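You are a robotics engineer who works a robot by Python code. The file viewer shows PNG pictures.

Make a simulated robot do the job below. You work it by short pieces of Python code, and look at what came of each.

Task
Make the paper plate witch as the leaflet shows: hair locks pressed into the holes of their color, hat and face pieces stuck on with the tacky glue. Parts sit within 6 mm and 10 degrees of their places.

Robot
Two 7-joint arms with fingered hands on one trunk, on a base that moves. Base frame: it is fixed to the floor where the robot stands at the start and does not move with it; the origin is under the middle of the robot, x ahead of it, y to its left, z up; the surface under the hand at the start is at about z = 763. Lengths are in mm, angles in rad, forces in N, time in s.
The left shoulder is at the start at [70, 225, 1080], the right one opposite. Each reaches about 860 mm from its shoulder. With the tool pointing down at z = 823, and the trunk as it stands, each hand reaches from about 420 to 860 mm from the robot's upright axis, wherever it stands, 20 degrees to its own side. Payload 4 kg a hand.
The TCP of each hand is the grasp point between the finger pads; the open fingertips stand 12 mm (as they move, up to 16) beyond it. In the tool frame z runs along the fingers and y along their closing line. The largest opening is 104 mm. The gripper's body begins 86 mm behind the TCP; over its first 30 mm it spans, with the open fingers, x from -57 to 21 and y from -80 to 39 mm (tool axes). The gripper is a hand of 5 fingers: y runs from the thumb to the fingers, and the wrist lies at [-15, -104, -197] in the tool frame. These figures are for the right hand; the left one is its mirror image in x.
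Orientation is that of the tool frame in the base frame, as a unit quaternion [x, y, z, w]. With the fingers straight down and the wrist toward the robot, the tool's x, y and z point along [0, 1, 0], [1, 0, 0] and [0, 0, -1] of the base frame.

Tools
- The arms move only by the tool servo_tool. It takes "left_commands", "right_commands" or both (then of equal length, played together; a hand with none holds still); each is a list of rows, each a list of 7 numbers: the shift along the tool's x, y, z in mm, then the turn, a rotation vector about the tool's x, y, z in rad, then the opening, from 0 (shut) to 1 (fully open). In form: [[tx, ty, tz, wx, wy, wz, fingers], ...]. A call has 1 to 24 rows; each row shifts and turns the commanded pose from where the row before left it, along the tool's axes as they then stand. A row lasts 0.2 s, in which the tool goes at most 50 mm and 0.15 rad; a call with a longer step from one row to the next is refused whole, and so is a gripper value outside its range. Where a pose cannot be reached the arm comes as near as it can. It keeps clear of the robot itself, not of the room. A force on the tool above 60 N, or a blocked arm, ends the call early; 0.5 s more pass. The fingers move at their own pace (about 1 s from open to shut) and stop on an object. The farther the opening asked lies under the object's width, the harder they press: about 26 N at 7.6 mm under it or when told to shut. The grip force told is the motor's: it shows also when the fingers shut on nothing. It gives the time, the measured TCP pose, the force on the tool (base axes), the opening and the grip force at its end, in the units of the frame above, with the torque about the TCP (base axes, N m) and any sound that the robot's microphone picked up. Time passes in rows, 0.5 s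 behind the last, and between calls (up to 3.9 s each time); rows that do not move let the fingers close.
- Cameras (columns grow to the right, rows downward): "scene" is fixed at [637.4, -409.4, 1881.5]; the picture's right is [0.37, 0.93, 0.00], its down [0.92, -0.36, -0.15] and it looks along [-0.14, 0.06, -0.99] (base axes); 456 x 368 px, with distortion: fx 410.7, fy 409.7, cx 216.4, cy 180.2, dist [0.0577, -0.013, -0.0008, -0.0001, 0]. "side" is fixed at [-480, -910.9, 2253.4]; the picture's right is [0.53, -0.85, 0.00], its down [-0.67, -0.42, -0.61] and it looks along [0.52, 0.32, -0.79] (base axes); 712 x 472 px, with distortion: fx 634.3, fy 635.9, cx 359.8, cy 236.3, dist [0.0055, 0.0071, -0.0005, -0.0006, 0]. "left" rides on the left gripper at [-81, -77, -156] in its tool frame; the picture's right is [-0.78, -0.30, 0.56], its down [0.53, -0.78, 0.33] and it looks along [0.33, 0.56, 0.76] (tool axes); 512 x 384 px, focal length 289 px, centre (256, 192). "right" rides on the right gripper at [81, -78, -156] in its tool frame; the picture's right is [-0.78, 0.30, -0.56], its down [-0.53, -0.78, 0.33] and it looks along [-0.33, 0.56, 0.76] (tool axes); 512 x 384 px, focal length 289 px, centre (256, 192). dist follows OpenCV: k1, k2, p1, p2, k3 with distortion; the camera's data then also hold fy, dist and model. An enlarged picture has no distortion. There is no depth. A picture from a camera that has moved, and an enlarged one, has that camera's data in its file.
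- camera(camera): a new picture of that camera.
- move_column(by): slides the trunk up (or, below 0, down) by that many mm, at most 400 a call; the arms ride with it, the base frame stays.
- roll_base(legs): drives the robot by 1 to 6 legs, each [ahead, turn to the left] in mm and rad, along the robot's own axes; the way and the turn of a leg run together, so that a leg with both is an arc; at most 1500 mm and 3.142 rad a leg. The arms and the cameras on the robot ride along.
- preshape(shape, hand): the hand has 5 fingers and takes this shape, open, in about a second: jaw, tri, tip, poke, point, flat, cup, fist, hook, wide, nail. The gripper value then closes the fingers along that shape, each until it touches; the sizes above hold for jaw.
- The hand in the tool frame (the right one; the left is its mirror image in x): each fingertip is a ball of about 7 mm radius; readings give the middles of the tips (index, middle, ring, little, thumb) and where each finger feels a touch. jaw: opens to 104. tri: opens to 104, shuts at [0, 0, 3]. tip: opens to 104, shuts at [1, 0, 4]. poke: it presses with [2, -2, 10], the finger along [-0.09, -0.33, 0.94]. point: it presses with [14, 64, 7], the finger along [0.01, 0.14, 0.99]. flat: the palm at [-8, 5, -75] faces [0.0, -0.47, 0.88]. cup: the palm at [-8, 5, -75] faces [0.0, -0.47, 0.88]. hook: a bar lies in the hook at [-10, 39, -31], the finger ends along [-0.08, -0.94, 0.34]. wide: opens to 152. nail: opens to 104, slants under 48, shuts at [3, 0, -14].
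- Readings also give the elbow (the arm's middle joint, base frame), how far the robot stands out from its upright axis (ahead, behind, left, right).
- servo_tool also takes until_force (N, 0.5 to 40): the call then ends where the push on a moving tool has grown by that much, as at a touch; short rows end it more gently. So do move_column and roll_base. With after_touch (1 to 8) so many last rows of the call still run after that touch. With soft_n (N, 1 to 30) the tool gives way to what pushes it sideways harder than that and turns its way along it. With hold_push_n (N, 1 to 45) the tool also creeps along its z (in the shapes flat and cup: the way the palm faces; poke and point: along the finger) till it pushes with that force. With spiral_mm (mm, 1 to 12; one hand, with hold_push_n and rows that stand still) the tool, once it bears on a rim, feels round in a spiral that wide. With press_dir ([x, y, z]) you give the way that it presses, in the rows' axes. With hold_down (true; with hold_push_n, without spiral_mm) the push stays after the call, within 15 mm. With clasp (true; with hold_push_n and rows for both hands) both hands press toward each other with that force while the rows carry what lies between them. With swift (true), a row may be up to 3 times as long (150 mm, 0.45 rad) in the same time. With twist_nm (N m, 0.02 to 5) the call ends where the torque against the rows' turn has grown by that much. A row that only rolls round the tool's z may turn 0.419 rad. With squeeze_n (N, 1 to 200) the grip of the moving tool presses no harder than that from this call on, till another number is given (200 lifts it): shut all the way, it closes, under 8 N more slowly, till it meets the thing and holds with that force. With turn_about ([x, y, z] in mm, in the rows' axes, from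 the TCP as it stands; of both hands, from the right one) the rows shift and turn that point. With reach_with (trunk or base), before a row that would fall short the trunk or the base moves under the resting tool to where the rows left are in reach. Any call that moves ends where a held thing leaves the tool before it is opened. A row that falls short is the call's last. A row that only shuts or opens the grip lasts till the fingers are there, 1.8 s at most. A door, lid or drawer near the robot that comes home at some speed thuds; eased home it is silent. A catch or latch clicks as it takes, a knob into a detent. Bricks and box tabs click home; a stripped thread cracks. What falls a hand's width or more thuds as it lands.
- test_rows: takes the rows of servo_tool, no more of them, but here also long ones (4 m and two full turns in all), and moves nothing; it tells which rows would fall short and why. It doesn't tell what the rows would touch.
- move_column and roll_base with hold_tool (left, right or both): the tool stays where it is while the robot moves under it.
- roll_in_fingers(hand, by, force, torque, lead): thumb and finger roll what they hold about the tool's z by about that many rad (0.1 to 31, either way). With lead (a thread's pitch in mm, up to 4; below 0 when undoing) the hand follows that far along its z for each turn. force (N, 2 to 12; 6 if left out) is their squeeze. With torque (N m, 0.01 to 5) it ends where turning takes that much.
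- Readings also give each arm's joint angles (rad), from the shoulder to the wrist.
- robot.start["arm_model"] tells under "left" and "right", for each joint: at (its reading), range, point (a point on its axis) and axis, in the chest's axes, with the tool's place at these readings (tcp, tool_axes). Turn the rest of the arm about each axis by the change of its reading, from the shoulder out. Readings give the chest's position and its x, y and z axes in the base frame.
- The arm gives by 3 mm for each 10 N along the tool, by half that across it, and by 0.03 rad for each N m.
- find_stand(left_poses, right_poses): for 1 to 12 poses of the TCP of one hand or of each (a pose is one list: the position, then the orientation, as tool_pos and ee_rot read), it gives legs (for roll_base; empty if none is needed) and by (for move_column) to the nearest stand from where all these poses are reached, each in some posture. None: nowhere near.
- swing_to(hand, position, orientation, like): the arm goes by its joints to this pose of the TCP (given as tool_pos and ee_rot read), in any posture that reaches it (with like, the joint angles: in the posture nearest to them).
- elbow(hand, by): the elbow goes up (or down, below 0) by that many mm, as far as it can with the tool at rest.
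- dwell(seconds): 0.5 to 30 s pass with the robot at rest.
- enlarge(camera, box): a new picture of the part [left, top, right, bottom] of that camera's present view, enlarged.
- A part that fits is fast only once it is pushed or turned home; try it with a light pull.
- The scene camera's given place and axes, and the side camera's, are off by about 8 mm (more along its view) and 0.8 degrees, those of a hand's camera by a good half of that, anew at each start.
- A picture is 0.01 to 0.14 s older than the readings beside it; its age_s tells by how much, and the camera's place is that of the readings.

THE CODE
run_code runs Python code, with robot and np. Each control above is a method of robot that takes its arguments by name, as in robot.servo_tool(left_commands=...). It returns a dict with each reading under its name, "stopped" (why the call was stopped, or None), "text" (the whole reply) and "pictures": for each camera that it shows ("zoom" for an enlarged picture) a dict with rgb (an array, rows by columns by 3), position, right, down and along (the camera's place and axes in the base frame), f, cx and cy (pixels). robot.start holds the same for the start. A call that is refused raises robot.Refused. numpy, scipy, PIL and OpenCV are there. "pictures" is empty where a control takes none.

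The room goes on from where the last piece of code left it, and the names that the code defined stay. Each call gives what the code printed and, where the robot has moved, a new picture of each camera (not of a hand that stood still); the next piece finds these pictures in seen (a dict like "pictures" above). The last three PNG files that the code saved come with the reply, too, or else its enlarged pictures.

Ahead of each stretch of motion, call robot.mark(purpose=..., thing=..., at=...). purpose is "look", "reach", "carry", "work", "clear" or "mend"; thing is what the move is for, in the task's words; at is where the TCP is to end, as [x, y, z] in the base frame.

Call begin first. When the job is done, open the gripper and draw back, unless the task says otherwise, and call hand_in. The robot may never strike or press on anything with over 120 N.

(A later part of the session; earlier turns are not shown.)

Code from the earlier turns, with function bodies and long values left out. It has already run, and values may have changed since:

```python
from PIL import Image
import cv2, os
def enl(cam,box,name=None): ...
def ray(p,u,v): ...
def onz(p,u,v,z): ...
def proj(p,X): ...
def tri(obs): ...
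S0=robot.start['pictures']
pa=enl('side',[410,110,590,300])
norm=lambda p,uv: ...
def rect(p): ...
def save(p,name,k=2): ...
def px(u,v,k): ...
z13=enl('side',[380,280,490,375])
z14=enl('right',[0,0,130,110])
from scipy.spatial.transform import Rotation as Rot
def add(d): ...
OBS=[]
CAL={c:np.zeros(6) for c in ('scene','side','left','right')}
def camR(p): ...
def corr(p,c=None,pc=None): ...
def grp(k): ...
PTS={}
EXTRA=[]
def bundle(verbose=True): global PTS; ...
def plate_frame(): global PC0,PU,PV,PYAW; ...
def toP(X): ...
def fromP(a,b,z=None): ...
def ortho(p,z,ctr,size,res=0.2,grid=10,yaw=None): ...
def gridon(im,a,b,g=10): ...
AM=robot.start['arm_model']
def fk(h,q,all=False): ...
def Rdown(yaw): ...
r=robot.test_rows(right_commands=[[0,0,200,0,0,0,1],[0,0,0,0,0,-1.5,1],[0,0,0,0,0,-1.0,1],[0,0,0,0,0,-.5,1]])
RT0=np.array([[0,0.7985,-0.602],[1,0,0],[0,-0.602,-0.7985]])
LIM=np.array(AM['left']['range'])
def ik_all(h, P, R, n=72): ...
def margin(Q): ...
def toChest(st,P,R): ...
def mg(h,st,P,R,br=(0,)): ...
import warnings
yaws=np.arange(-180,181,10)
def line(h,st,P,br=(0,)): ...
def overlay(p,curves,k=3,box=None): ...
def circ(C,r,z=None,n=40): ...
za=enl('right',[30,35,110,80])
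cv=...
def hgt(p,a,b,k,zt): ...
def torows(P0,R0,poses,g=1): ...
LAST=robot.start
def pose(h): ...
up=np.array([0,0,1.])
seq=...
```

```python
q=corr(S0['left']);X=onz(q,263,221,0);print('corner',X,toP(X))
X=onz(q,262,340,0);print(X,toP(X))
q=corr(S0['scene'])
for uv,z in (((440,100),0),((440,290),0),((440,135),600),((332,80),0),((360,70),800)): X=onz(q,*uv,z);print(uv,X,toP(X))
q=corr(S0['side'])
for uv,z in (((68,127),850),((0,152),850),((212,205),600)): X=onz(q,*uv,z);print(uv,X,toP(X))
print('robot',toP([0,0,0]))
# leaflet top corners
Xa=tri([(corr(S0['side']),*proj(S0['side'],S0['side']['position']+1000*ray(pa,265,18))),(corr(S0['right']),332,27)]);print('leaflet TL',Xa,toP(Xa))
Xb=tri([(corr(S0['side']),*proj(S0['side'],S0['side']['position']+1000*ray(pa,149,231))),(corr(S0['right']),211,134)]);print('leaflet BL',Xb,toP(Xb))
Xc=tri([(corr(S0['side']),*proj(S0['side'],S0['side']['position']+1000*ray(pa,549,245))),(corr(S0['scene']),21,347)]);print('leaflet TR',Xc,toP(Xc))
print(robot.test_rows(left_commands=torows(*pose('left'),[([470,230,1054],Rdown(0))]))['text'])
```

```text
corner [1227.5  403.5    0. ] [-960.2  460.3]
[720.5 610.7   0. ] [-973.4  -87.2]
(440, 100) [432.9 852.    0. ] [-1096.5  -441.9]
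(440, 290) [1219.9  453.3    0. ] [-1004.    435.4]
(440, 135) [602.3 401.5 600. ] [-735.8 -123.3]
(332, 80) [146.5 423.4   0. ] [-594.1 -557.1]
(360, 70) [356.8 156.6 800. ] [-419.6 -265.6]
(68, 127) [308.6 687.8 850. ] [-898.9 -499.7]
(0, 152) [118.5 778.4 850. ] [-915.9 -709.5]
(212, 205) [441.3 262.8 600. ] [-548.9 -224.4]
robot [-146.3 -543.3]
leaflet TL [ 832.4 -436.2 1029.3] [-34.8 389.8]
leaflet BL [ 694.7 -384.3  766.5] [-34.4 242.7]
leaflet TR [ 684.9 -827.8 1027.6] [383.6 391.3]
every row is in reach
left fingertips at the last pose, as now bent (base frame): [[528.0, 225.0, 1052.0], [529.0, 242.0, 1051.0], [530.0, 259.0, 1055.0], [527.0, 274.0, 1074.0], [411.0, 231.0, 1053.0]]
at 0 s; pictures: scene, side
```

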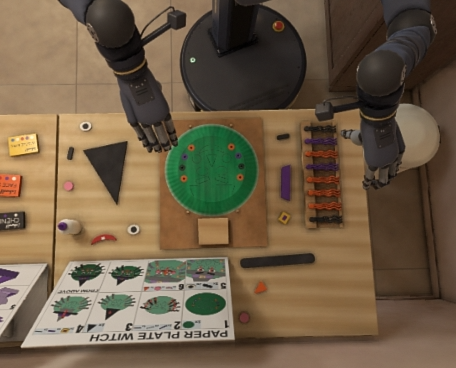

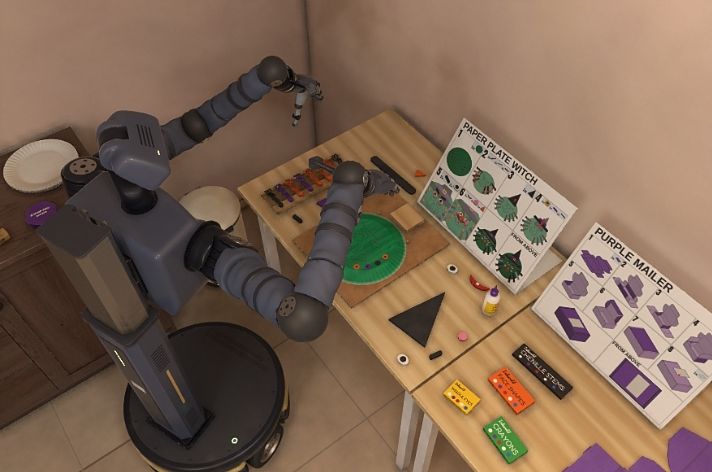

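```python
from scipy.interpolate import PchipInterpolator
from scipy.spatial.transform import Slerp
CMD={h:pose(h) for h in('left','right')};G={'left':1.,'right':1.}
NP=[0];LOG=[]
def tag(p,cam):
    p['cam']=cam;p['pid']=cam if cam in('scene','side') else f'{cam}{NP[0]}';return p
def upd(r,show=None):
    global LAST
    LAST=r;NP[0]+=1;LOG.append({k:v for k,v in r.items() if k!='pictures'})
    for c,p in r['pictures'].items(): tag(p,c)
    if show: rep(show)
    return r
def yawof(R): return np.degrees(np.arctan2(R[1,1],R[0,1]))
def rep(h='right'):
    r=LAST;P,R=pose(h)
    print(f"t={r['time']} stop={r['stopped']} {h} P={P} yaw={yawof(R):.1f} d={P-CMD[h][0]} dr={Rot.from_matrix(R@CMD[h][1].T).as_rotvec()*1000} F={r[h+'_ft_force']} op={r[h+'_opening']} gf={r[h+'_grasp_force']}",{k:v for k,v in r.items() if 'touch' in k or 'sound' in k or 'heard' in k})
def Z(cam,box): 
    return tag(robot.enlarge(camera=cam,box=[int(round(b)) for b in box])['pictures']['zoom'],cam)
def path(h,wps,v=38,w=0.14,n=None,start=None):
    """wps: list of (P,R,g); smooth path -> list of (P,R,g)"""
    P0,R0=CMD[h] if start is None else start
    Ps=np.array([P0]+[np.array(x[0],float) for x in wps]);Rs=Rot.from_matrix([R0]+[x[1] for x in wps]);gs=[G[h]]+[x[2] for x in wps]
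    dl=np.linalg.norm(np.diff(Ps,axis=0),axis=1);da=(Rs[:-1].inv()*Rs[1:]).magnitude()
    vs=np.array([x[3] if len(x)>3 else v for x in wps])
    T=np.r_[0,np.cumsum(np.maximum(np.maximum(dl/vs,da/w),0.3))]
    f=PchipInterpolator(T,Ps);sl=Slerp(T,Rs)
    N=n or max(1,int(np.ceil(T[-1]-1e-6)))
    while True:
        t=np.linspace(0,T[-1],N+1);t[-1]=T[-1];PP=f(t);RR=sl(t)
        if np.linalg.norm(np.diff(PP,axis=0),axis=1).max()<49.5 and (RR[:-1].inv()*RR[1:]).magnitude().max()<0.149: break
        N+=1
    return list(zip(PP[1:],RR[1:].as_matrix(),np.interp(t[1:],T,gs)))
def rows_of(h,pl):
    P0,R0=CMD[h];rows=[]
    for P,R,g in pl:
        rows.append([*(R0.T@(np.array(P)-P0)),*Rot.from_matrix(R0.T@R).as_rotvec(),min(1,max(0,g))]);P0,R0=np.array(P),R
    return np.array(rows).tolist()
def play(pls,show=True,**kw):
    N=max(len(p) for p in pls.values())
    for h in pls: pls[h]=pls[h]+[pls[h][-1]]*(N-len(pls[h]))
    nch=int(np.ceil(N/24));sz=int(np.ceil(N/nch))
    for i in range(0,N,sz):
        a={h+'_commands':rows_of(h,p[i:i+sz]) for h,p in pls.items()}
        r=upd(robot.servo_tool(**a,**kw))
        for h,p in pls.items():
            P,R,g=p[i:i+sz][-1];G[h]=g;CMD[h]=(np.array(P,float),R)
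            if r['stopped'] or 'hold_push_n' in kw or 'soft_n' in kw: CMD[h]=(pose(h)[0],R if not r['stopped'] else pose(h)[1])
        if r['stopped']: break
    if show:
        for h in pls: rep(h)
    return r
def go(h,wps,v=38,w=0.14,**kw): return play({h:path(h,wps,v,w)},**kw)
def mark(pu,th,at): robot.mark(purpose=pu,thing=th,at=[round(float(x),1) for x in at])
CMD['right']=(np.array([372.3,-405.2,1087.7]),Rdown(0));CMD['left']=(np.array([599.3,-65.2,1054.4]),Rdown(0))
T=PTS['k0']+45*up
mark('reach','black hair lock',T)
upd(robot.preshape(shape='tip',hand='right'))
print(LAST['right_fingertips'])
pl=path('left',[([520,270,1054],Rdown(0),1)],v=45)
pr=path('right',[([410,-260,980],Rdown(-8),0.7),(T+[0,-25,45],Rdown(-19),0.3),(T,Rdown(-20.8),0.27,22)],v=36)
r=play({'left':pl,'right':pr});print(r['text'])
```

```text
[[-0.2, 57.9, 3.2], [-9.5, -3.1, -43.2], [-24.5, -7.7, -49.7], [-35.8, -10.1, -55.5], [-0.4, -58.7, 2.0]]
t=3.6 stop=None left P=[ 519.6  270.5 1054.2] yaw=-0.0 d=[-0.4  0.5  0.2] dr=[ 1.4 -1.4  0. ] F=[-0.4, -0.6, 0.6] op=103.8 gf=0.0 {}
t=3.6 stop=None right P=[ 446.8 -106.1  902.8] yaw=-15.9 d=[ -4.3 -61.2  69.8] dr=[ 1.1 -1.6 84.8] F=[0.1, -0.7, 0.2] op=36.4 gf=0.0 {}
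time: 3.6
left_tool_pos: [519.6, 270.5, 1054.2]
left_ee_rot: [0.707, 0.707, 0.001, 0.0]
left_ft_force: [-0.4, -0.6, 0.6]
left_torque: [0.01, 0.03, -0.03]
left_opening: 103.8
left_grasp_force: 0.0
left_shape: jaw
left_fingertips: [[-5.8, 58.7, 3.3], [11.4, 59.2, 4.5], [28.2, 60.8, 0.0], [42.3, 56.4, -19.2], [0.3, -58.9, 1.4]]
left_joint angles: [1.553, 1.016, -0.97, 1.957, 1.269, -1.705, 0.815]
left_elbow: [257.2, 496.6, 1089.9]
right_tool_pos: [446.8, -106.1, 902.8]
right_ee_rot: [0.798, 0.602, 0.001, 0.0]
right_ft_force: [0.1, -0.7, 0.2]
right_torque: [0.0, -0.01, 0.0]
right_opening: 36.4
right_grasp_force: 0.0
right_shape: tip
right_fingertips: [[1.0, 22.4, 3.6], [-8.8, -4.1, -49.1], [-25.9, -7.0, -54.3], [-36.8, -8.4, -62.1], [-0.4, -25.6, 3.1]]
right_joint angles: [-1.162, 2.564, 1.229, 2.283, 1.155, -1.518, 2.007]
right_elbow: [337.5, -388.9, 1187.6]
right hand out of reach, approached as far as the arm can: row 11 (row 11: joint 1, 2 at its end (1 is at the shoulder); short by 30.0 mm and 0.035 rad)
left joints allow a turn about the tool's z of: [2.618, -2.443]
right joints allow a turn about the tool's z of: [0.0, -2.618]
trunk travel left (down, up): [-575.0, 365.0]
robot x, y, heading: [-3.7, -0.5, 0.0]
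stands out: [596.0, 270.0, 575.0, 461.0]
chest position: [-0.1, 0.5, 1079.1]
chest axes: [[1.0, 0.0, 0.0003], [0.0, 1.0, -0.0001], [-0.0003, 0.0001, 1.0]]
at 4 s; pictures: scene, right, left, side
```

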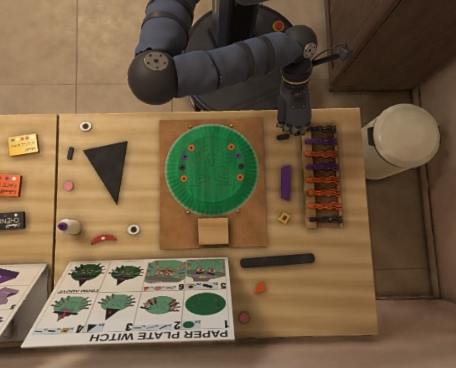

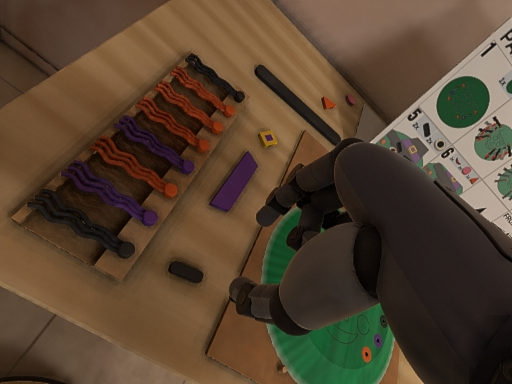

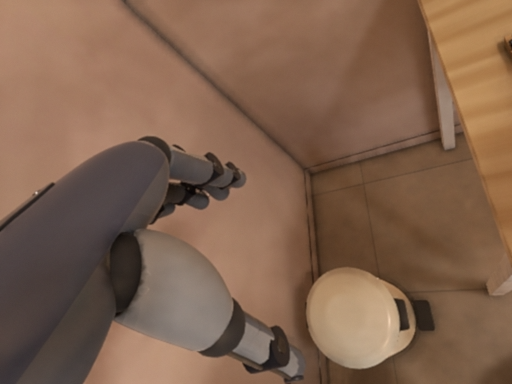

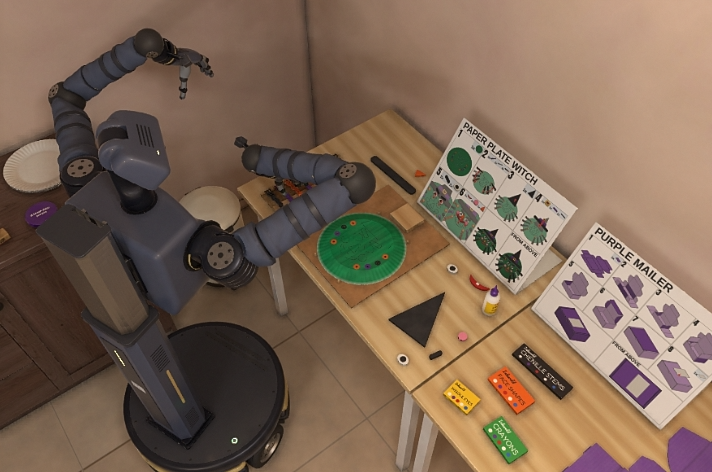

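```python
np.set_printoptions(precision=2,suppress=True,linewidth=150)
CMD['right']=pose('right');G['right']=36.4/104
ST=(0,0,0,1080)
def sols(h,P,R,st=None,br=0,A=True,n=72):
    Q,El=ik_all(h,*toChest(st or ST,P,R),n)
    if Q is None: return np.zeros((0,7)),np.zeros((0,3)),np.zeros(0)
    Q=Q[br];m=margin(Q);ok=(m>0.03)&((Q[:,1]<np.pi/2) if A else (Q[:,1]>np.pi/2))
    return Q[ok],El[ok],m[ok]
for nm,P,y in(('k0',PTS['k0']+2*up,-21),('k7',PTS['k7']+2*up,-21),('L0',PTS['L0']+8*up,-13),('L3',PTS['L3']+8*up,47),('R3',PTS['R3']+8*up,91),('R0',PTS['R0']+8*up,151)):
    for A in(True,False):
        Q,El,m=sols('right',P,Rdown(y),A=A)
        if len(Q): i=m.argmax();print(nm,'A' if A else 'B',len(Q),Q[i],El[i],round(m[i],2),'elbow z',El[:,2].min().round(),El[:,2].max().round())
q0=np.array(LAST['right_joint angles'])
Tg=PTS['k0']+110*up
Q,El,m=sols('right',Tg,Rdown(-20.8))
for q,e,mm in zip(Q,El,m):
    tr=np.array([fk('right',q0+(q-q0)*t)[0] for t in np.linspace(0,1,21)])+[0,0,1080]
    print(q,e,round(mm,2),'min',tr.min(0).round(),'max',tr.max(0).round())
```

```text
k0 A 21 [ 1.78  0.25 -2.09  2.09  0.99 -1.48  2.32] [ 388.87 -290.99   56.05] 0.43 elbow z -308.0 181.0
k7 A 33 [ 1.5   0.4  -1.76  1.3   0.91 -1.21  1.46] [ 380.42 -335.45  -24.88] 0.79 elbow z -223.0 90.0
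L0 A 31 [ 1.78  1.04 -2.14  2.13  0.75 -1.11  1.6 ] [ 248.62 -501.71   27.49] 0.39 elbow z -310.0 89.0
L0 B 5 [-0.96  2.38  0.45  2.13  0.75 -0.84  1.95] [ 280.8  -446.64  125.11] 0.19 elbow z 89.0 156.0
L3 A 24 [ 1.51  1.41 -1.83  2.2   1.38 -0.67 -0.01] [ 139.66 -548.     -9.65] 0.31 elbow z -312.0 155.0
L3 B 8 [-0.68  2.25  0.05  2.2   1.03 -0.05  0.64] [ 216.65 -481.08  148.86] 0.31 elbow z 35.0 163.0
R3 A 13 [ 0.85  1.5  -1.09  1.86  2.11 -1.19 -1.43] [ 107.61 -552.76  -21.1 ] 0.66 elbow z -226.0 -1.0
R3 B 8 [-0.63  1.82  0.17  1.86  2.41 -0.97 -1.63] [ 136.16 -543.63   58.06] 0.46 elbow z 20.0 183.0
R0 A 22 [ 1.75  0.98 -2.17  1.27  2.22 -1.68 -2.48] [ 266.08 -489.97   23.79] 0.32 elbow z -63.0 94.0
R0 B 3 [-1.08  2.5   0.17  1.27  2.79 -1.43 -2.82] [ 313.98 -420.46  107.11] 0.07 elbow z 92.0 107.0
[ 2.63 -0.17 -2.5   2.13  1.65 -0.69  2.28] [ 241.72 -156.72  274.01] 0.06 min [ 329. -373.  871.] max [481. 110. 977.]
[ 2.59 -0.11 -2.46  2.13  1.61 -0.77  2.29] [ 255.47 -175.15  268.97] 0.1 min [ 344. -377.  875.] max [482.  97. 966.]
[ 2.54 -0.06 -2.42  2.13  1.57 -0.85  2.29] [ 268.97 -193.11  261.94] 0.14 min [ 358. -384.  878.] max [482.  82. 960.]
[ 2.49 -0.   -2.38  2.13  1.53 -0.93  2.29] [ 282.13 -210.46  252.99] 0.19 min [ 372. -390.  881.] max [482.  67. 962.]
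[ 2.43  0.05 -2.33  2.13  1.49 -1.01  2.28] [ 294.85 -227.06  242.18] 0.24 min [ 384. -396.  884.] max [482.  52. 963.]
[ 2.38  0.1  -2.28  2.13  1.46 -1.08  2.27] [ 307.02 -242.79  229.58] 0.29 min [ 396. -402.  887.] max [483.  39. 964.]
[ 2.32  0.15 -2.23  2.13  1.43 -1.16  2.26] [ 318.57 -257.52  215.31] 0.34 min [ 407. -407.  887.] max [483.  25. 964.]
[ 2.26  0.19 -2.17  2.13  1.39 -1.24  2.25] [ 329.39 -271.15  199.46] 0.38 min [ 416. -411.  883.] max [483.  10. 965.]
[ 2.2   0.23 -2.11  2.13  1.36 -1.32  2.23] [ 339.41 -283.58  182.15] 0.38 min [ 423. -416.  877.] max [483.  -3. 966.]
[ 2.13  0.27 -2.05  2.13  1.33 -1.39  2.21] [ 348.55 -294.7   163.52] 0.38 min [ 429. -423.  872.] max [483. -14. 967.]
[ 2.06  0.3  -1.98  2.13  1.29 -1.47  2.19] [ 356.74 -304.43  143.72] 0.38 min [ 431. -428.  867.] max [483. -24. 967.]
[ 1.99  0.33 -1.91  2.13  1.25 -1.54  2.17] [ 363.92 -312.71  122.88] 0.38 min [ 427. -434.  861.] max [483. -33. 968.]
[ 1.91  0.35 -1.84  2.13  1.21 -1.62  2.14] [ 370.04 -319.45  101.17] 0.38 min [ 424. -439.  856.] max [483. -39. 968.]
[ 1.84  0.37 -1.77  2.13  1.17 -1.69  2.12] [ 375.04 -324.63   78.75] 0.32 min [ 421. -443.  852.] max [483. -45. 968.]
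[ 1.76  0.38 -1.7   2.13  1.13 -1.76  2.08] [ 378.89 -328.19   55.8 ] 0.25 min [ 417. -448.  846.] max [483. -45. 968.]
[ 1.68  0.38 -1.62  2.13  1.08 -1.83  2.05] [ 381.57 -330.1    32.49] 0.18 min [ 414. -453.  841.] max [484. -45. 968.]
[ 1.6   0.38 -1.54  2.13  1.03 -1.9   2.01] [ 383.04 -330.36    9.  ] 0.11 min [ 410. -458.  836.] max [484. -45. 968.]
[ 1.52  0.38 -1.47  2.13  0.98 -1.97  1.96] [ 383.3  -328.96  -14.5 ] 0.04 min [ 407. -464.  831.] max [484. -45. 968.]
at 4 s; pictures: none, as the robot has not moved
```

```python
def quat(R): return Rot.from_matrix(R).as_quat().tolist()
Tg=PTS['k0']+95*up
mark('mend','black hair lock',Tg)
try:
    r=upd(robot.swing_to(hand='right',position=Tg.tolist(),orientation=quat(Rdown(-20.8)),like=[2.13,0.27,-2.05,2.13,1.25,-1.39,2.21]))
    CMD['right']=(Tg,Rdown(-20.8));rep();print(r['text'])
except robot.Refused as e: print('refused',e)
```

```text
t=10.1 stop=None right P=[451.9 -46.1 882.8] yaw=-20.8 d=[ 0.8  -1.23 -0.21] dr=[-2.16 -3.92  0.41] F=[-0.2, 0.4, -0.4] op=34.5 gf=0.1 {}
time: 10.1
left_tool_pos: [520.0, 270.3, 1054.1]
left_ee_rot: [0.707, 0.707, 0.001, 0.0]
left_ft_force: [0.0, -0.5, -0.3]
left_torque: [-0.01, 0.01, 0.0]
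left_opening: 103.8
left_grasp_force: 0.1
left_shape: jaw
left_fingertips: [[-5.8, 58.7, 3.3], [11.4, 59.2, 4.5], [28.2, 60.8, 0.0], [42.3, 56.4, -19.2], [0.3, -58.9, 1.4]]
left_joint angles: [1.56, 1.018, -0.977, 1.955, 1.271, -1.703, 0.817]
left_elbow: [258.2, 498.1, 1089.9]
right_tool_pos: [451.9, -46.1, 882.8]
right_ee_rot: [0.823, 0.568, 0.001, 0.002]
right_ft_force: [-0.2, 0.4, -0.4]
right_torque: [0.0, -0.02, 0.03]
right_opening: 34.5
right_grasp_force: 0.1
right_shape: tip
right_fingertips: [[0.5, 23.2, 3.7], [-8.6, -3.4, -47.2], [-25.9, -7.0, -54.3], [-36.2, -7.6, -61.9], [-0.4, -25.6, 3.1]]
right_joint angles: [2.047, 0.281, -2.023, 2.136, 1.257, -1.442, 2.227]
right_elbow: [359.3, -300.9, 1219.8]
trunk travel left (down, up): [-575.0, 365.0]
robot x, y, heading: [-3.7, -0.5, 0.0]
stands out: [597.0, 270.0, 575.0, 371.0]
chest position: [0.3, 0.4, 1078.9]
chest axes: [[1.0, 0.0, -0.0001], [0.0, 1.0, 0.0], [0.0001, 0.0, 1.0]]
at 10 s; pictures: scene, right, side
```

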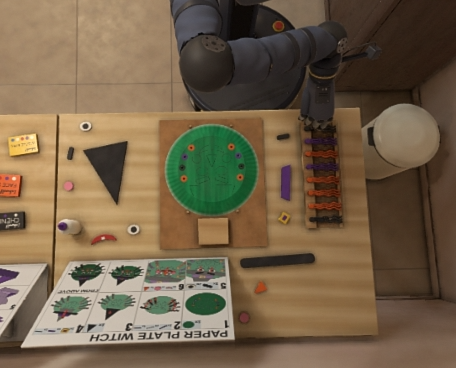

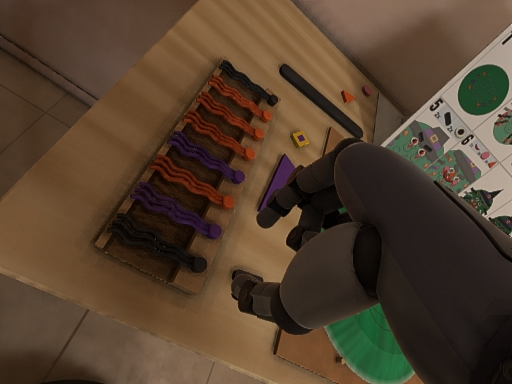

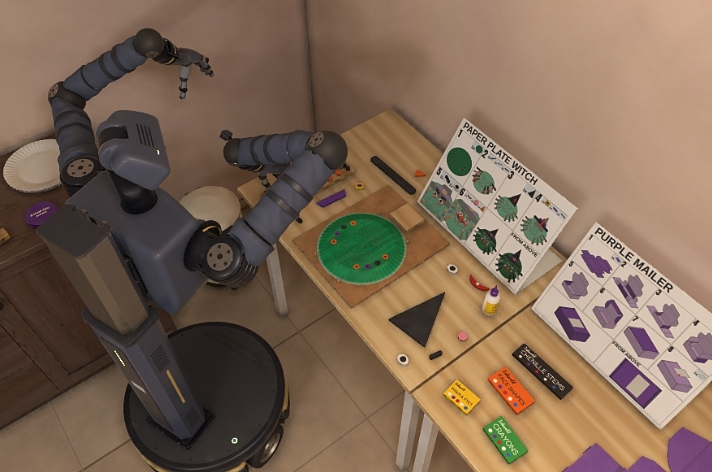

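```python
from scipy.ndimage import map_coordinates, gaussian_filter
from scipy.spatial import ConvexHull
from scipy.optimize import minimize
def lab(p):
    if '_lab' not in p:
        im=np.sqrt(p['rgb'].astype(np.float32)/255)*255
        p['_lab']=np.stack([gaussian_filter(im[...,c],0.8) for c in range(3)],-1)
    return p['_lab']
def samp(im,uv): return np.stack([map_coordinates(im[...,c],[uv[...,1],uv[...,0]],order=1,mode='nearest') for c in range(3)],-1)
def resamp(uv,n=80):
    c=np.r_[uv,uv[:1]];s=np.r_[0,np.cumsum(np.linalg.norm(np.diff(c,axis=0),axis=1))];t=np.linspace(0,s[-1],n,endpoint=False)
    o=np.c_[np.interp(t,s,c[:,0]),np.interp(t,s,c[:,1])];tg=np.roll(o,-1,0)-np.roll(o,1,0);tg/=np.linalg.norm(tg,axis=1)[:,None]
    return o,np.c_[tg[:,1],-tg[:,0]]
def fitshift(p,uv,nr,rng,d=1.3):
    im=lab(p)
    def sc(s): 
        s=np.asarray(s)[...,None,:]
        return np.sqrt(np.linalg.norm(samp(im,uv+s+d*nr)-samp(im,uv+s-d*nr),axis=-1)).mean(-1)
    g=np.arange(-rng,rng+.1,1.0);S=np.stack(np.meshgrid(g,g),-1).reshape(-1,2);v=sc(S);s0=S[v.argmax()]
    o=minimize(lambda s:-sc(s),s0,method='Nelder-Mead',options=dict(xatol=.02,fatol=1e-4,initial_simplex=s0+np.array([[0,0],[.5,0],[0,.5]])))
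    return o.x,-o.fun
def contour(n,q,X=None):
    X=PTS[n] if X is None else X
    if n[0]=='k':
        uv=proj(q,np.r_[circ(X,6.2),circ(X-[0,0,1.2],7),circ(X-[0,0,8.5],7)]);uv=uv[ConvexHull(uv).vertices]
    elif n[0] in 'LR': uv=proj(q,circ(X,8.8))
    elif n.startswith('cheek'):
        uv=proj(q,np.r_[circ(X,12),circ(X-[0,0,6],12)]);uv=uv[ConvexHull(uv).vertices]
    elif n.startswith('Pchk'): uv=proj(q,circ(X,12))
    elif n.startswith('eye'): uv=proj(q,circ(X,8))
    return resamp(uv)
def find(p,names,rng=6,addobs=True,sig=0.5,show=None,k=2,minsc=0):
    q=corr(p);out={};im=cv2.resize(p['rgb'],None,fx=k,fy=k,interpolation=cv2.INTER_CUBIC)
    for n in names:
        c=proj(q,PTS[n]);H_,W_=p['rgb'].shape[:2];ppm=p['f']/((PTS[n]-q['position'])@q['along'])
        if not(9*ppm<c[0]<W_-9*ppm and 9*ppm<c[1]<H_-9*ppm): continue
        uv,nr=contour(n,q);s,sc=fitshift(p,uv,nr,min(rng*ppm,40))
        if sc<minsc: continue
        out[n]=c+s;X=onz(q,*(c+s),PTS[n][2]);print(n,'shift mm',(X-PTS[n])[:2],'score',round(sc,1),end='; ')
        if addobs: OBS.append((n,p,*(c+s),max(sig,0.12*ppm)))
        for u,v in (uv[::2]+s+.5)*k-.5: cv2.circle(im,(int(round(u)),int(round(v))),1,(0,255,255),-1)
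    print()
    if show: Image.fromarray(im).save(show+'.png')
    return out
def tips(h='right'):
    P,R=pose(h);return P+np.array(LAST[h+'_fingertips'])@R.T
def ball(q,C,r=7,n=40):
    d=C-q['position'];d/=np.linalg.norm(d);a=np.cross(d,[0,0,1]);a/=np.linalg.norm(a);b=np.cross(d,a);t=np.linspace(0,2*np.pi,n,endpoint=False)
    return C+r*(np.cos(t)[:,None]*a+np.sin(t)[:,None]*b)
zb=Z('right',[150,80,400,285])
KS=[f'k{i}' for i in range(8)];HS=[s+str(i) for s in'LR' for i in range(4)]
o=find(zb,KS+['cheekL'],show='a0',k=2.5)
zc=Z('right',[200,180,320,320]);q=corr(zc);t=tips()
Image.fromarray(overlay(zc,[(ball(q,t[0]),(0,255,0)),(ball(q,t[4]),(0,255,0))],2.5)).save('a1.png')
```

```text
k0 shift mm [-0.  -0.6] score 6.6; k1 shift mm [-0.11 -1.04] score 5.7; k2 shift mm [ 0.17 -1.01] score 5.2; k3 shift mm [ 0.63 -0.82] score 6.5; k4 shift mm [ 0.65 -1.04] score 5.9; k5 shift mm [ 0.61 -1.21] score 5.8; k6 shift mm [ 0.7  -1.26] score 6.1; k7 shift mm [ 1.68 -1.56] score 8.7; cheekL shift mm [ 2.88 -3.74] score 5.8;
at 10 s; pictures: a0.png, a1.png
```

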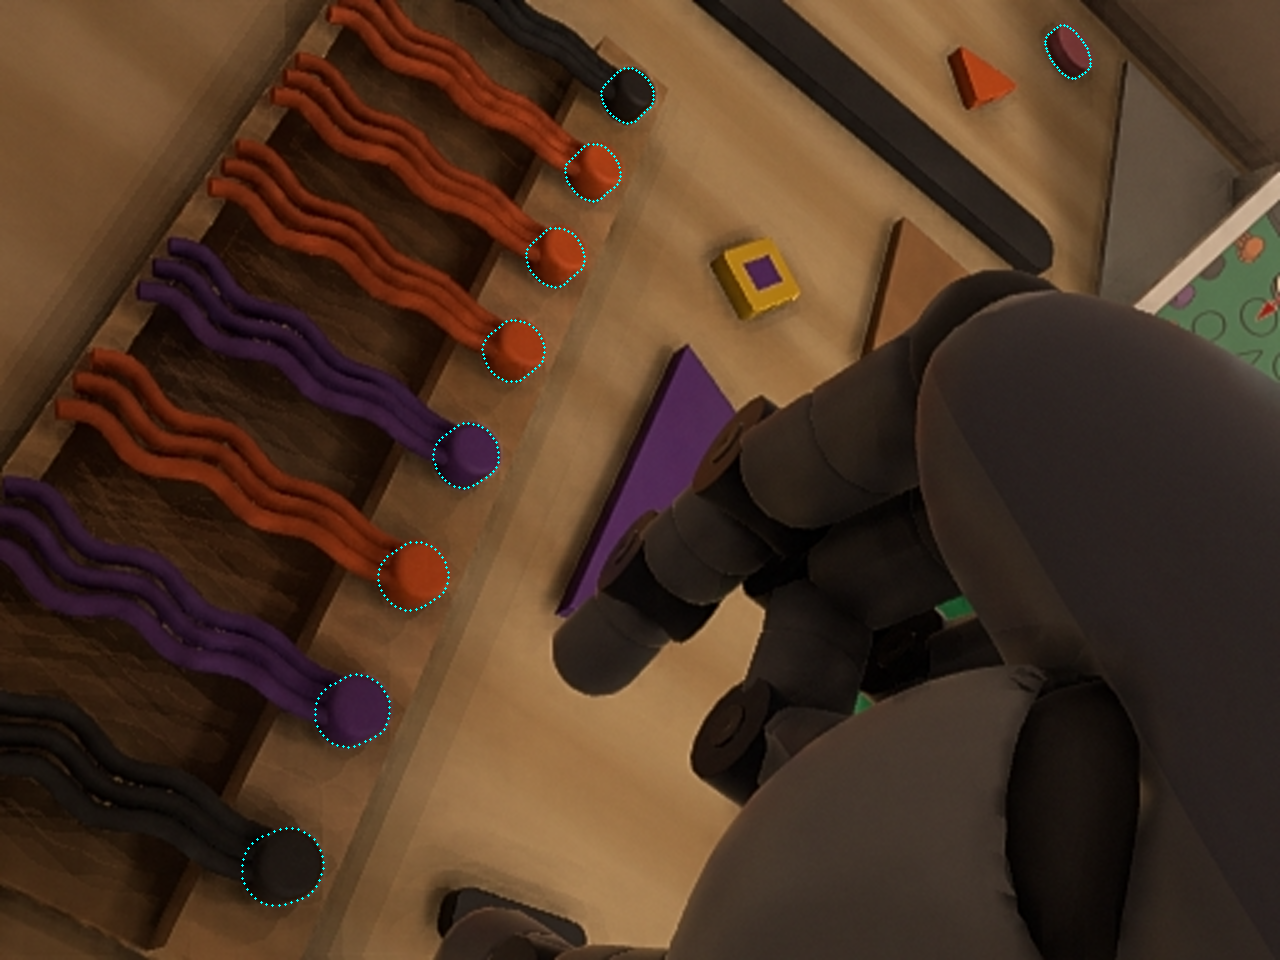

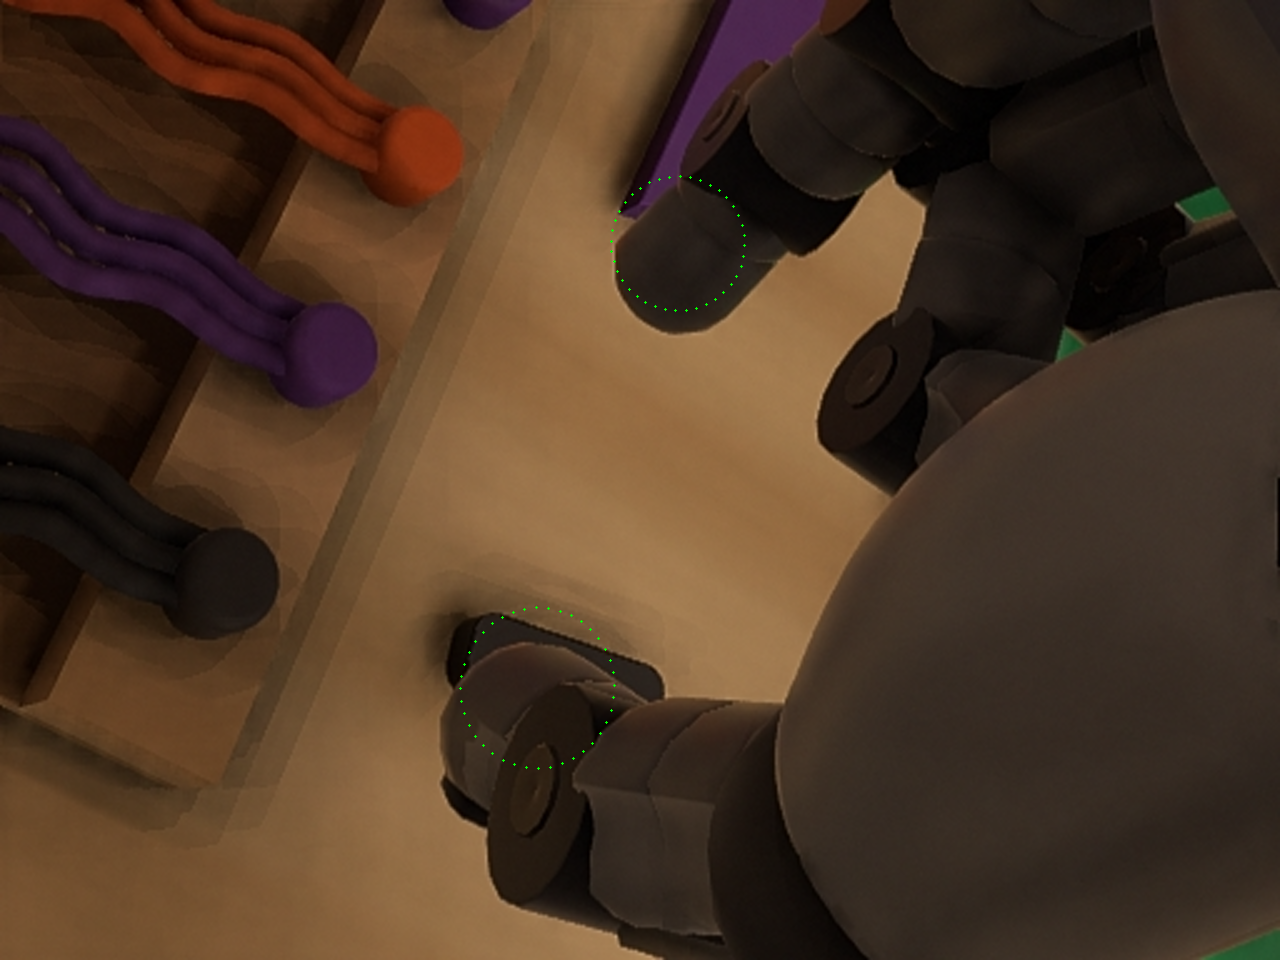

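```python
def camInTool(p,h='right'):
    P,R=pose(h);return R.T@(p['position']-P),R.T@camR(p)
print(camInTool(zc))
TIPOBS=[]
CT=np.array([81,-77.5,-156.]);CR=camInTool(zc)[1]
def tooldict(p): return dict(position=CT,right=CR[:,0],down=CR[:,1],along=CR[:,2],f=p['f'],cx=p['cx'],cy=p['cy'],cam='right',pid='tool',rgb=p['rgb'])
ft=np.array(LAST['right_fingertips'])
TIPOBS.append((tooldict(zc),ft[0],px(680,267,2.5),(3,3)))
TIPOBS.append((tooldict(zc),ft[4],px(530,722,2.5),(6,5)))
def tipres(C,PC,P,Zg): return np.concatenate([(proj(corr(p,C['right'],np.zeros(6)),X)-uv)/s for p,X,uv,s in TIPOBS])
EXTRA[:]=[tipres]
bundle();plate_frame()
print(tipres(CAL,0,0,0),PTS['k0'],PTS['L1'],PC0,PYAW)
def test(h,pl,start=None):
    # test a long path by thinning it to 24 rows
    idx=sorted(set(np.linspace(0,len(pl)-1,min(24,len(pl))).round().astype(int)))
    t=robot.test_rows(**{h+'_commands':rows_of(h,[pl[i] for i in idx])})['text']
    return '\n'.join(l for l in t.split('\n') if 'fingertips at' not in l)
print(test('right',path('right',[(PTS['k0']+2*up,Rdown(-20.8),.3),(PTS['k0']+40*up,Rdown(-20.8),.3),(PTS['L1']+40*up,Rdown(7),.3),(PTS['L1']+8*up,Rdown(7),.3)])))
```

```text
(array([  81.99,  -77.83, -156.  ]), array([[-0.78, -0.53, -0.33],
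       [ 0.3 , -0.78,  0.55],
       [-0.55,  0.33,  0.76]]))
scene [ 4.76 -2.41 -8.31 -9.11 14.78  9.44] sd [3.11 4.35 3.16 3.78 2.69 2.4 ]
side [ 3.07 -0.31  8.44  0.8  -3.74 -3.6 ] sd [3.75 2.79 5.06 1.42 1.89 2.3 ]
left [ 1.39 -1.7   9.84  0.13 -0.43  2.24] sd [2.33 1.76 2.14 3.28 4.8  3.07]
right [-1.34 -1.91 -0.35 -2.29 -7.31 -1.44] sd [0.79 0.86 2.25 2.23 2.03 2.38]
{'blk': (np.float64(783.3), np.float64(1.6)), 'brd': (np.float64(767.4), np.float64(1.7)), 'face': (np.float64(769.1), np.float64(1.6)), 'lock': (np.float64(788.3), np.float64(1.6)), 'peg': (np.float64(775.8), np.float64(1.7)), 'plate': (np.float64(784.5), np.float64(1.6)), 'thin': (np.float64(768.8), np.float64(1.6))} cost 40.9 405 sd L0 [1.17 1.32 1.61]
[-0.24 -0.14  0.36 -0.14] [453.67 -44.49 788.24] [ 482.92 -251.77  784.55] [ 458.13 -328.83  784.55] -20.855681661664022
every row is in reach
at 10 s; pictures: scene, side
```

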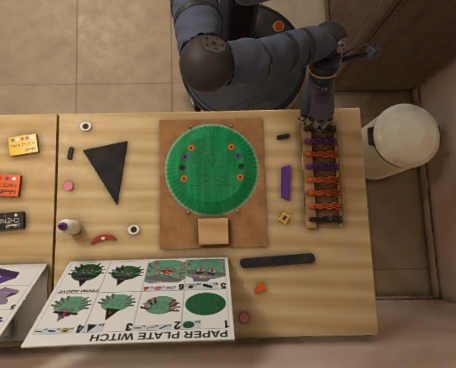

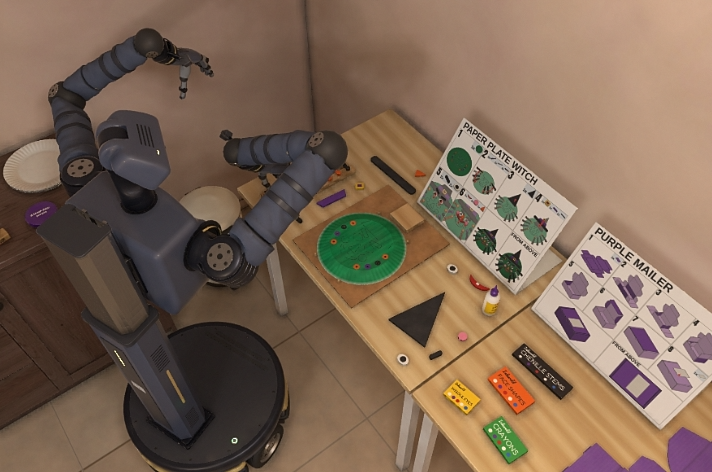

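```python
RK=Rdown(-20.8)
T=PTS['k0']+RK@np.array([-0.3,0.8,0])
mark('reach','black hair lock',T+2*up)
r=go('right',[(T+40*up,RK,0.24),(T+17*up,RK,0.23,14)],v=30)
print(LAST['right_fingertips'],camInTool(r['pictures']['right'])[0])
def toolview(k=2.5,box=[185,175,325,320],name='a1',extra=[]):
    z=Z('right',box);q=corr(z);t=tips()
    Image.fromarray(overlay(z,[(ball(q,t[0]),(0,255,0)),(ball(q,t[4]),(0,255,0))]+extra,k)).save(name+'.png');return z
zc=toolview(2,extra=[(circ(PTS['k0'],7),(0,255,255)),(circ(PTS['k1'],7),(0,255,255))])
def zoomat(cam,X,half):
    p=S0[cam] if cam in('scene','side') else robot.camera(camera=cam)['pictures'][cam]
    if cam not in('scene','side'): tag(p,cam)
    c=proj(corr(p),X);H_,W_=p['rgb'].shape[:2];hx=half*W_/H_
    b=[max(0,c[0]-hx),max(0,c[1]-half),min(W_,c[0]+hx),min(H_,c[1]+half)]
    return Z(cam,b)
```

```text
t=11.4 stop=None right P=[454.8 -45.7 805.7] yaw=-20.8 d=[ 0.49 -0.64  0.46] dr=[ 1.14 -1.65  0.41] F=[0.4, 0.2, 0.6] op=21.6 gf=0.0 {}
Traceback (most recent call last):
  File "code21", line 6, in <module>
    print(LAST['right_fingertips'],camInTool(r['pictures']['right'])[0])
                                             ~~~~~~~~~~~~~^^^^^^^^^
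KeyError: 'right'
at 11 s; pictures: scene, right, side
```

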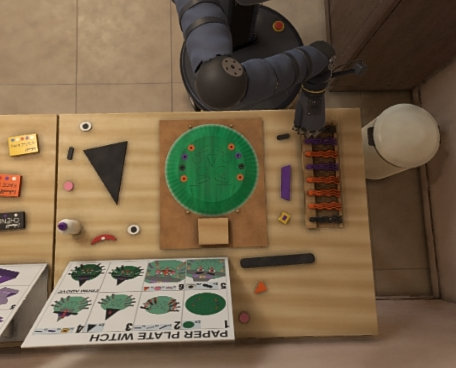

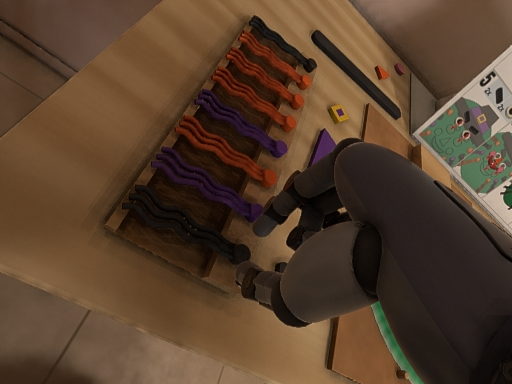

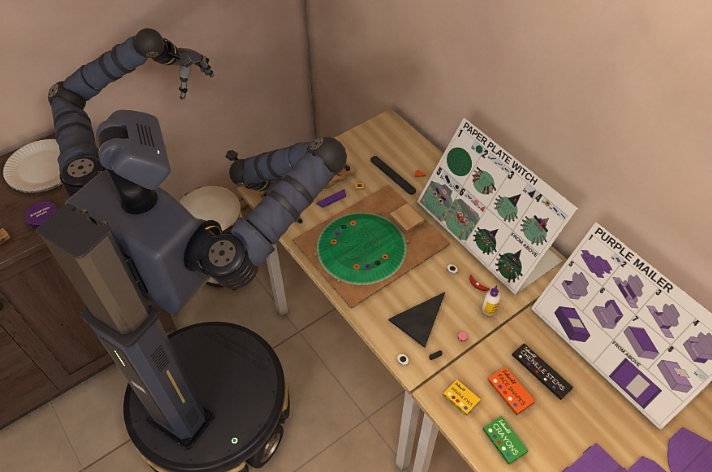

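```python
def toolview(k=2.5,box=[185,175,325,320],name='a1',extra=[]):
    z=Z('right',box);q=corr(z);t=tips()
    Image.fromarray(overlay(z,[(ball(q,t[0]),(0,255,0)),(ball(q,t[4]),(0,255,0))]+extra,k)).save(name+'.png');return z
def zoomat(cam,X,half):
    p=S0[cam] if cam in('scene','side') else tag(robot.camera(camera=cam)['pictures'][cam],cam)
    c=proj(corr(p),X);H_,W_=p['rgb'].shape[:2];hx=half*W_/H_
    b=[max(0,c[0]-hx),max(0,c[1]-half),min(W_,c[0]+hx),min(H_,c[1]+half)]
    return Z(cam,b)
zc=toolview(2,extra=[(circ(PTS['k0'],7),(0,255,255)),(circ(PTS['k1'],7),(0,255,255))])
print(LAST['right_fingertips'],camInTool(zc)[0])
zb=Z('right',[170,50,380,280]);o=find(zb,['k0']+KS[2:],rng=3)
zs=zoomat('side',PTS['k0']+15*up,28);q=corr(zs);t=tips()
Image.fromarray(overlay(zs,[(ball(q,t[0]),(0,255,0)),(ball(q,t[4]),(0,255,0)),(circ(PTS['k0'],7),(0,255,255))],1.5)).save('a2.png')
```

```text
[[0.6, 19.5, 4.3], [-8.6, -3.4, -47.2], [-25.9, -7.0, -54.3], [-36.2, -7.6, -61.9], [0.3, -20.0, 3.2]] [  80.85  -78.32 -155.56]
k0 shift mm [-0.    0.28] score 6.0; k2 shift mm [0.05 0.41] score 5.3; k3 shift mm [0.12 0.18] score 6.3; k4 shift mm [0.04 0.33] score 5.8; k5 shift mm [0.07 0.27] score 5.9; k6 shift mm [-0.33  0.23] score 6.2; k7 shift mm [ 0.65 -0.15] score 8.9;
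at 11 s; pictures: a1.png, a2.png
```

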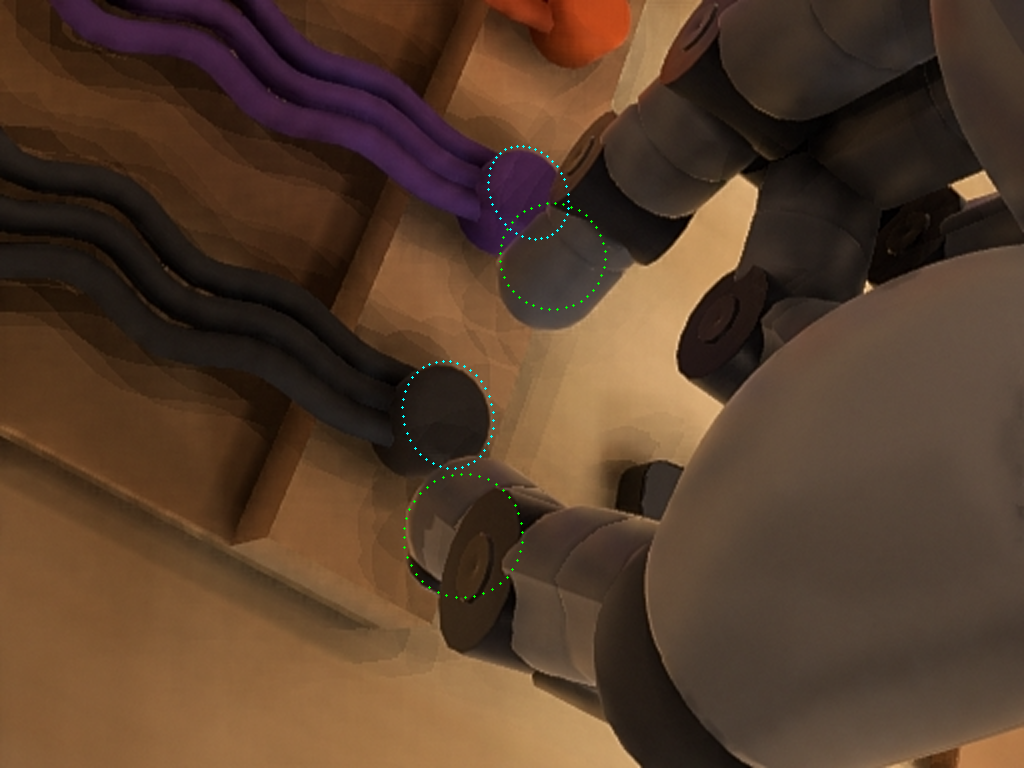

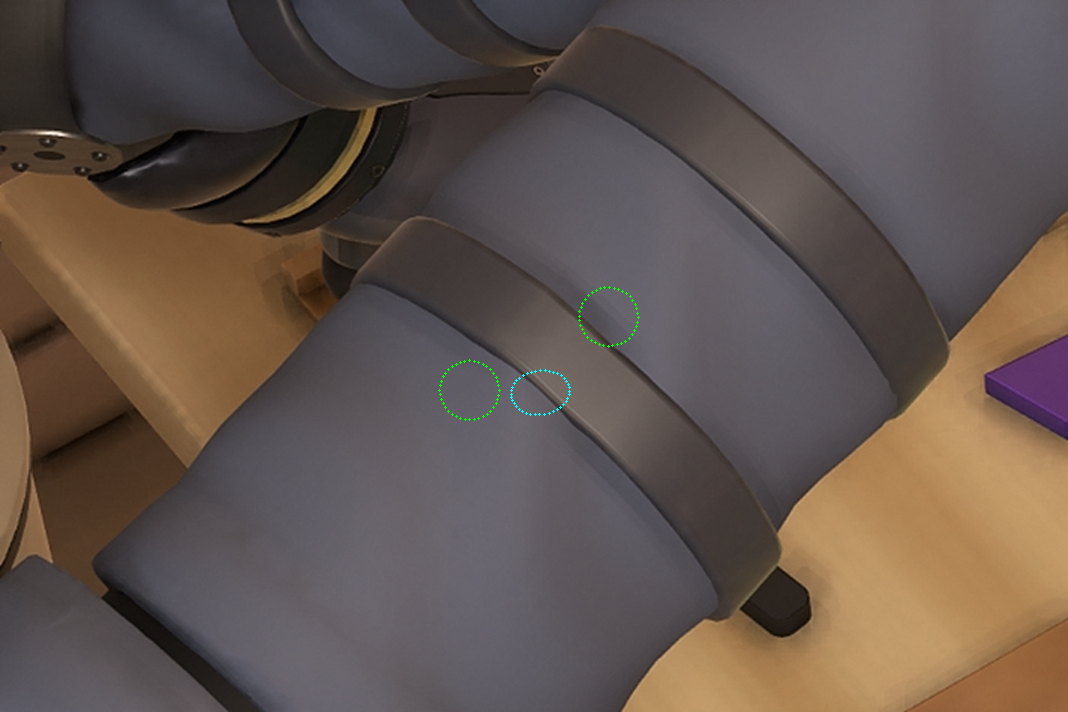

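```python
T=PTS['k0']+RK@np.array([-0.3,0.3,0])
pl=[(T+dz*up,RK,0.23) for dz in (12,8,5,3,1.5,0,-1.5,-3)]
r=play({'right':pl},until_force=2.0);print(r['text'])
zc=toolview(2,extra=[(circ(PTS['k0'],7),(0,255,255))])
```

```text
t=13.4 stop=stopped in row 8 (right hand): the force on the tool changed by as much as was asked; the commanded pose now lies on the row's line, as far along as the tool got right P=[453.7 -44.8 788.2] yaw=-20.8 d=[0. 0. 0.] dr=[0. 0. 0.] F=[0.1, -0.3, 1.0] op=24.3 gf=0.0 {'right_touch': [[3.3, 21.1, 11.8], None, None, None, None]}
time: 13.4
left_tool_pos: [519.9, 270.6, 1053.9]
left_ee_rot: [0.707, 0.707, 0.001, 0.0]
left_ft_force: [-0.2, -0.7, 0.3]
left_torque: [0.03, -0.01, 0.01]
left_opening: 103.8
left_grasp_force: 0.1
left_shape: jaw
left_fingertips: [[-5.8, 58.7, 3.3], [11.4, 59.2, 4.5], [28.2, 60.8, 0.0], [42.3, 56.4, -19.2], [0.3, -58.9, 1.4]]
left_joint angles: [1.562, 1.018, -0.977, 1.955, 1.272, -1.703, 0.817]
left_elbow: [258.1, 498.3, 1087.8]
right_tool_pos: [453.7, -44.8, 788.2]
right_ee_rot: [0.823, 0.568, 0.001, 0.001]
right_ft_force: [0.1, -0.3, 1.0]
right_torque: [-0.04, -0.04, 0.0]
right_opening: 24.3
right_grasp_force: 0.0
right_shape: tip
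right_fingertips: [[0.6, 19.5, 4.3], [-8.6, -3.4, -47.2], [-25.9, -7.0, -54.3], [-36.2, -7.6, -61.9], [0.3, -20.0, 3.2]]
right_touch: [[3.3, 21.1, 11.8], -, -, -, -]
right_joint angles: [1.808, 0.236, -2.124, 2.08, 1.004, -1.442, 2.335]
right_elbow: [387.8, -286.7, 1143.9]
right joints allow a turn about the tool's z of: [1.047, -1.396]
trunk travel left (down, up): [-575.0, 365.0]
robot x, y, heading: [-3.7, -0.5, 0.0]
stands out: [597.0, 270.0, 575.0, 358.0]
chest position: [0.4, 0.5, 1079.6]
chest axes: [[1.0, 0.0, 0.0], [0.0, 1.0, -0.0001], [0.0, 0.0001, 1.0]]
stopped in row 8 (right hand): the force on the tool changed by as much as was asked; the commanded pose now lies on the row's line, as far along as the tool got
at 13 s; pictures: scene, right, side, a1.png
```

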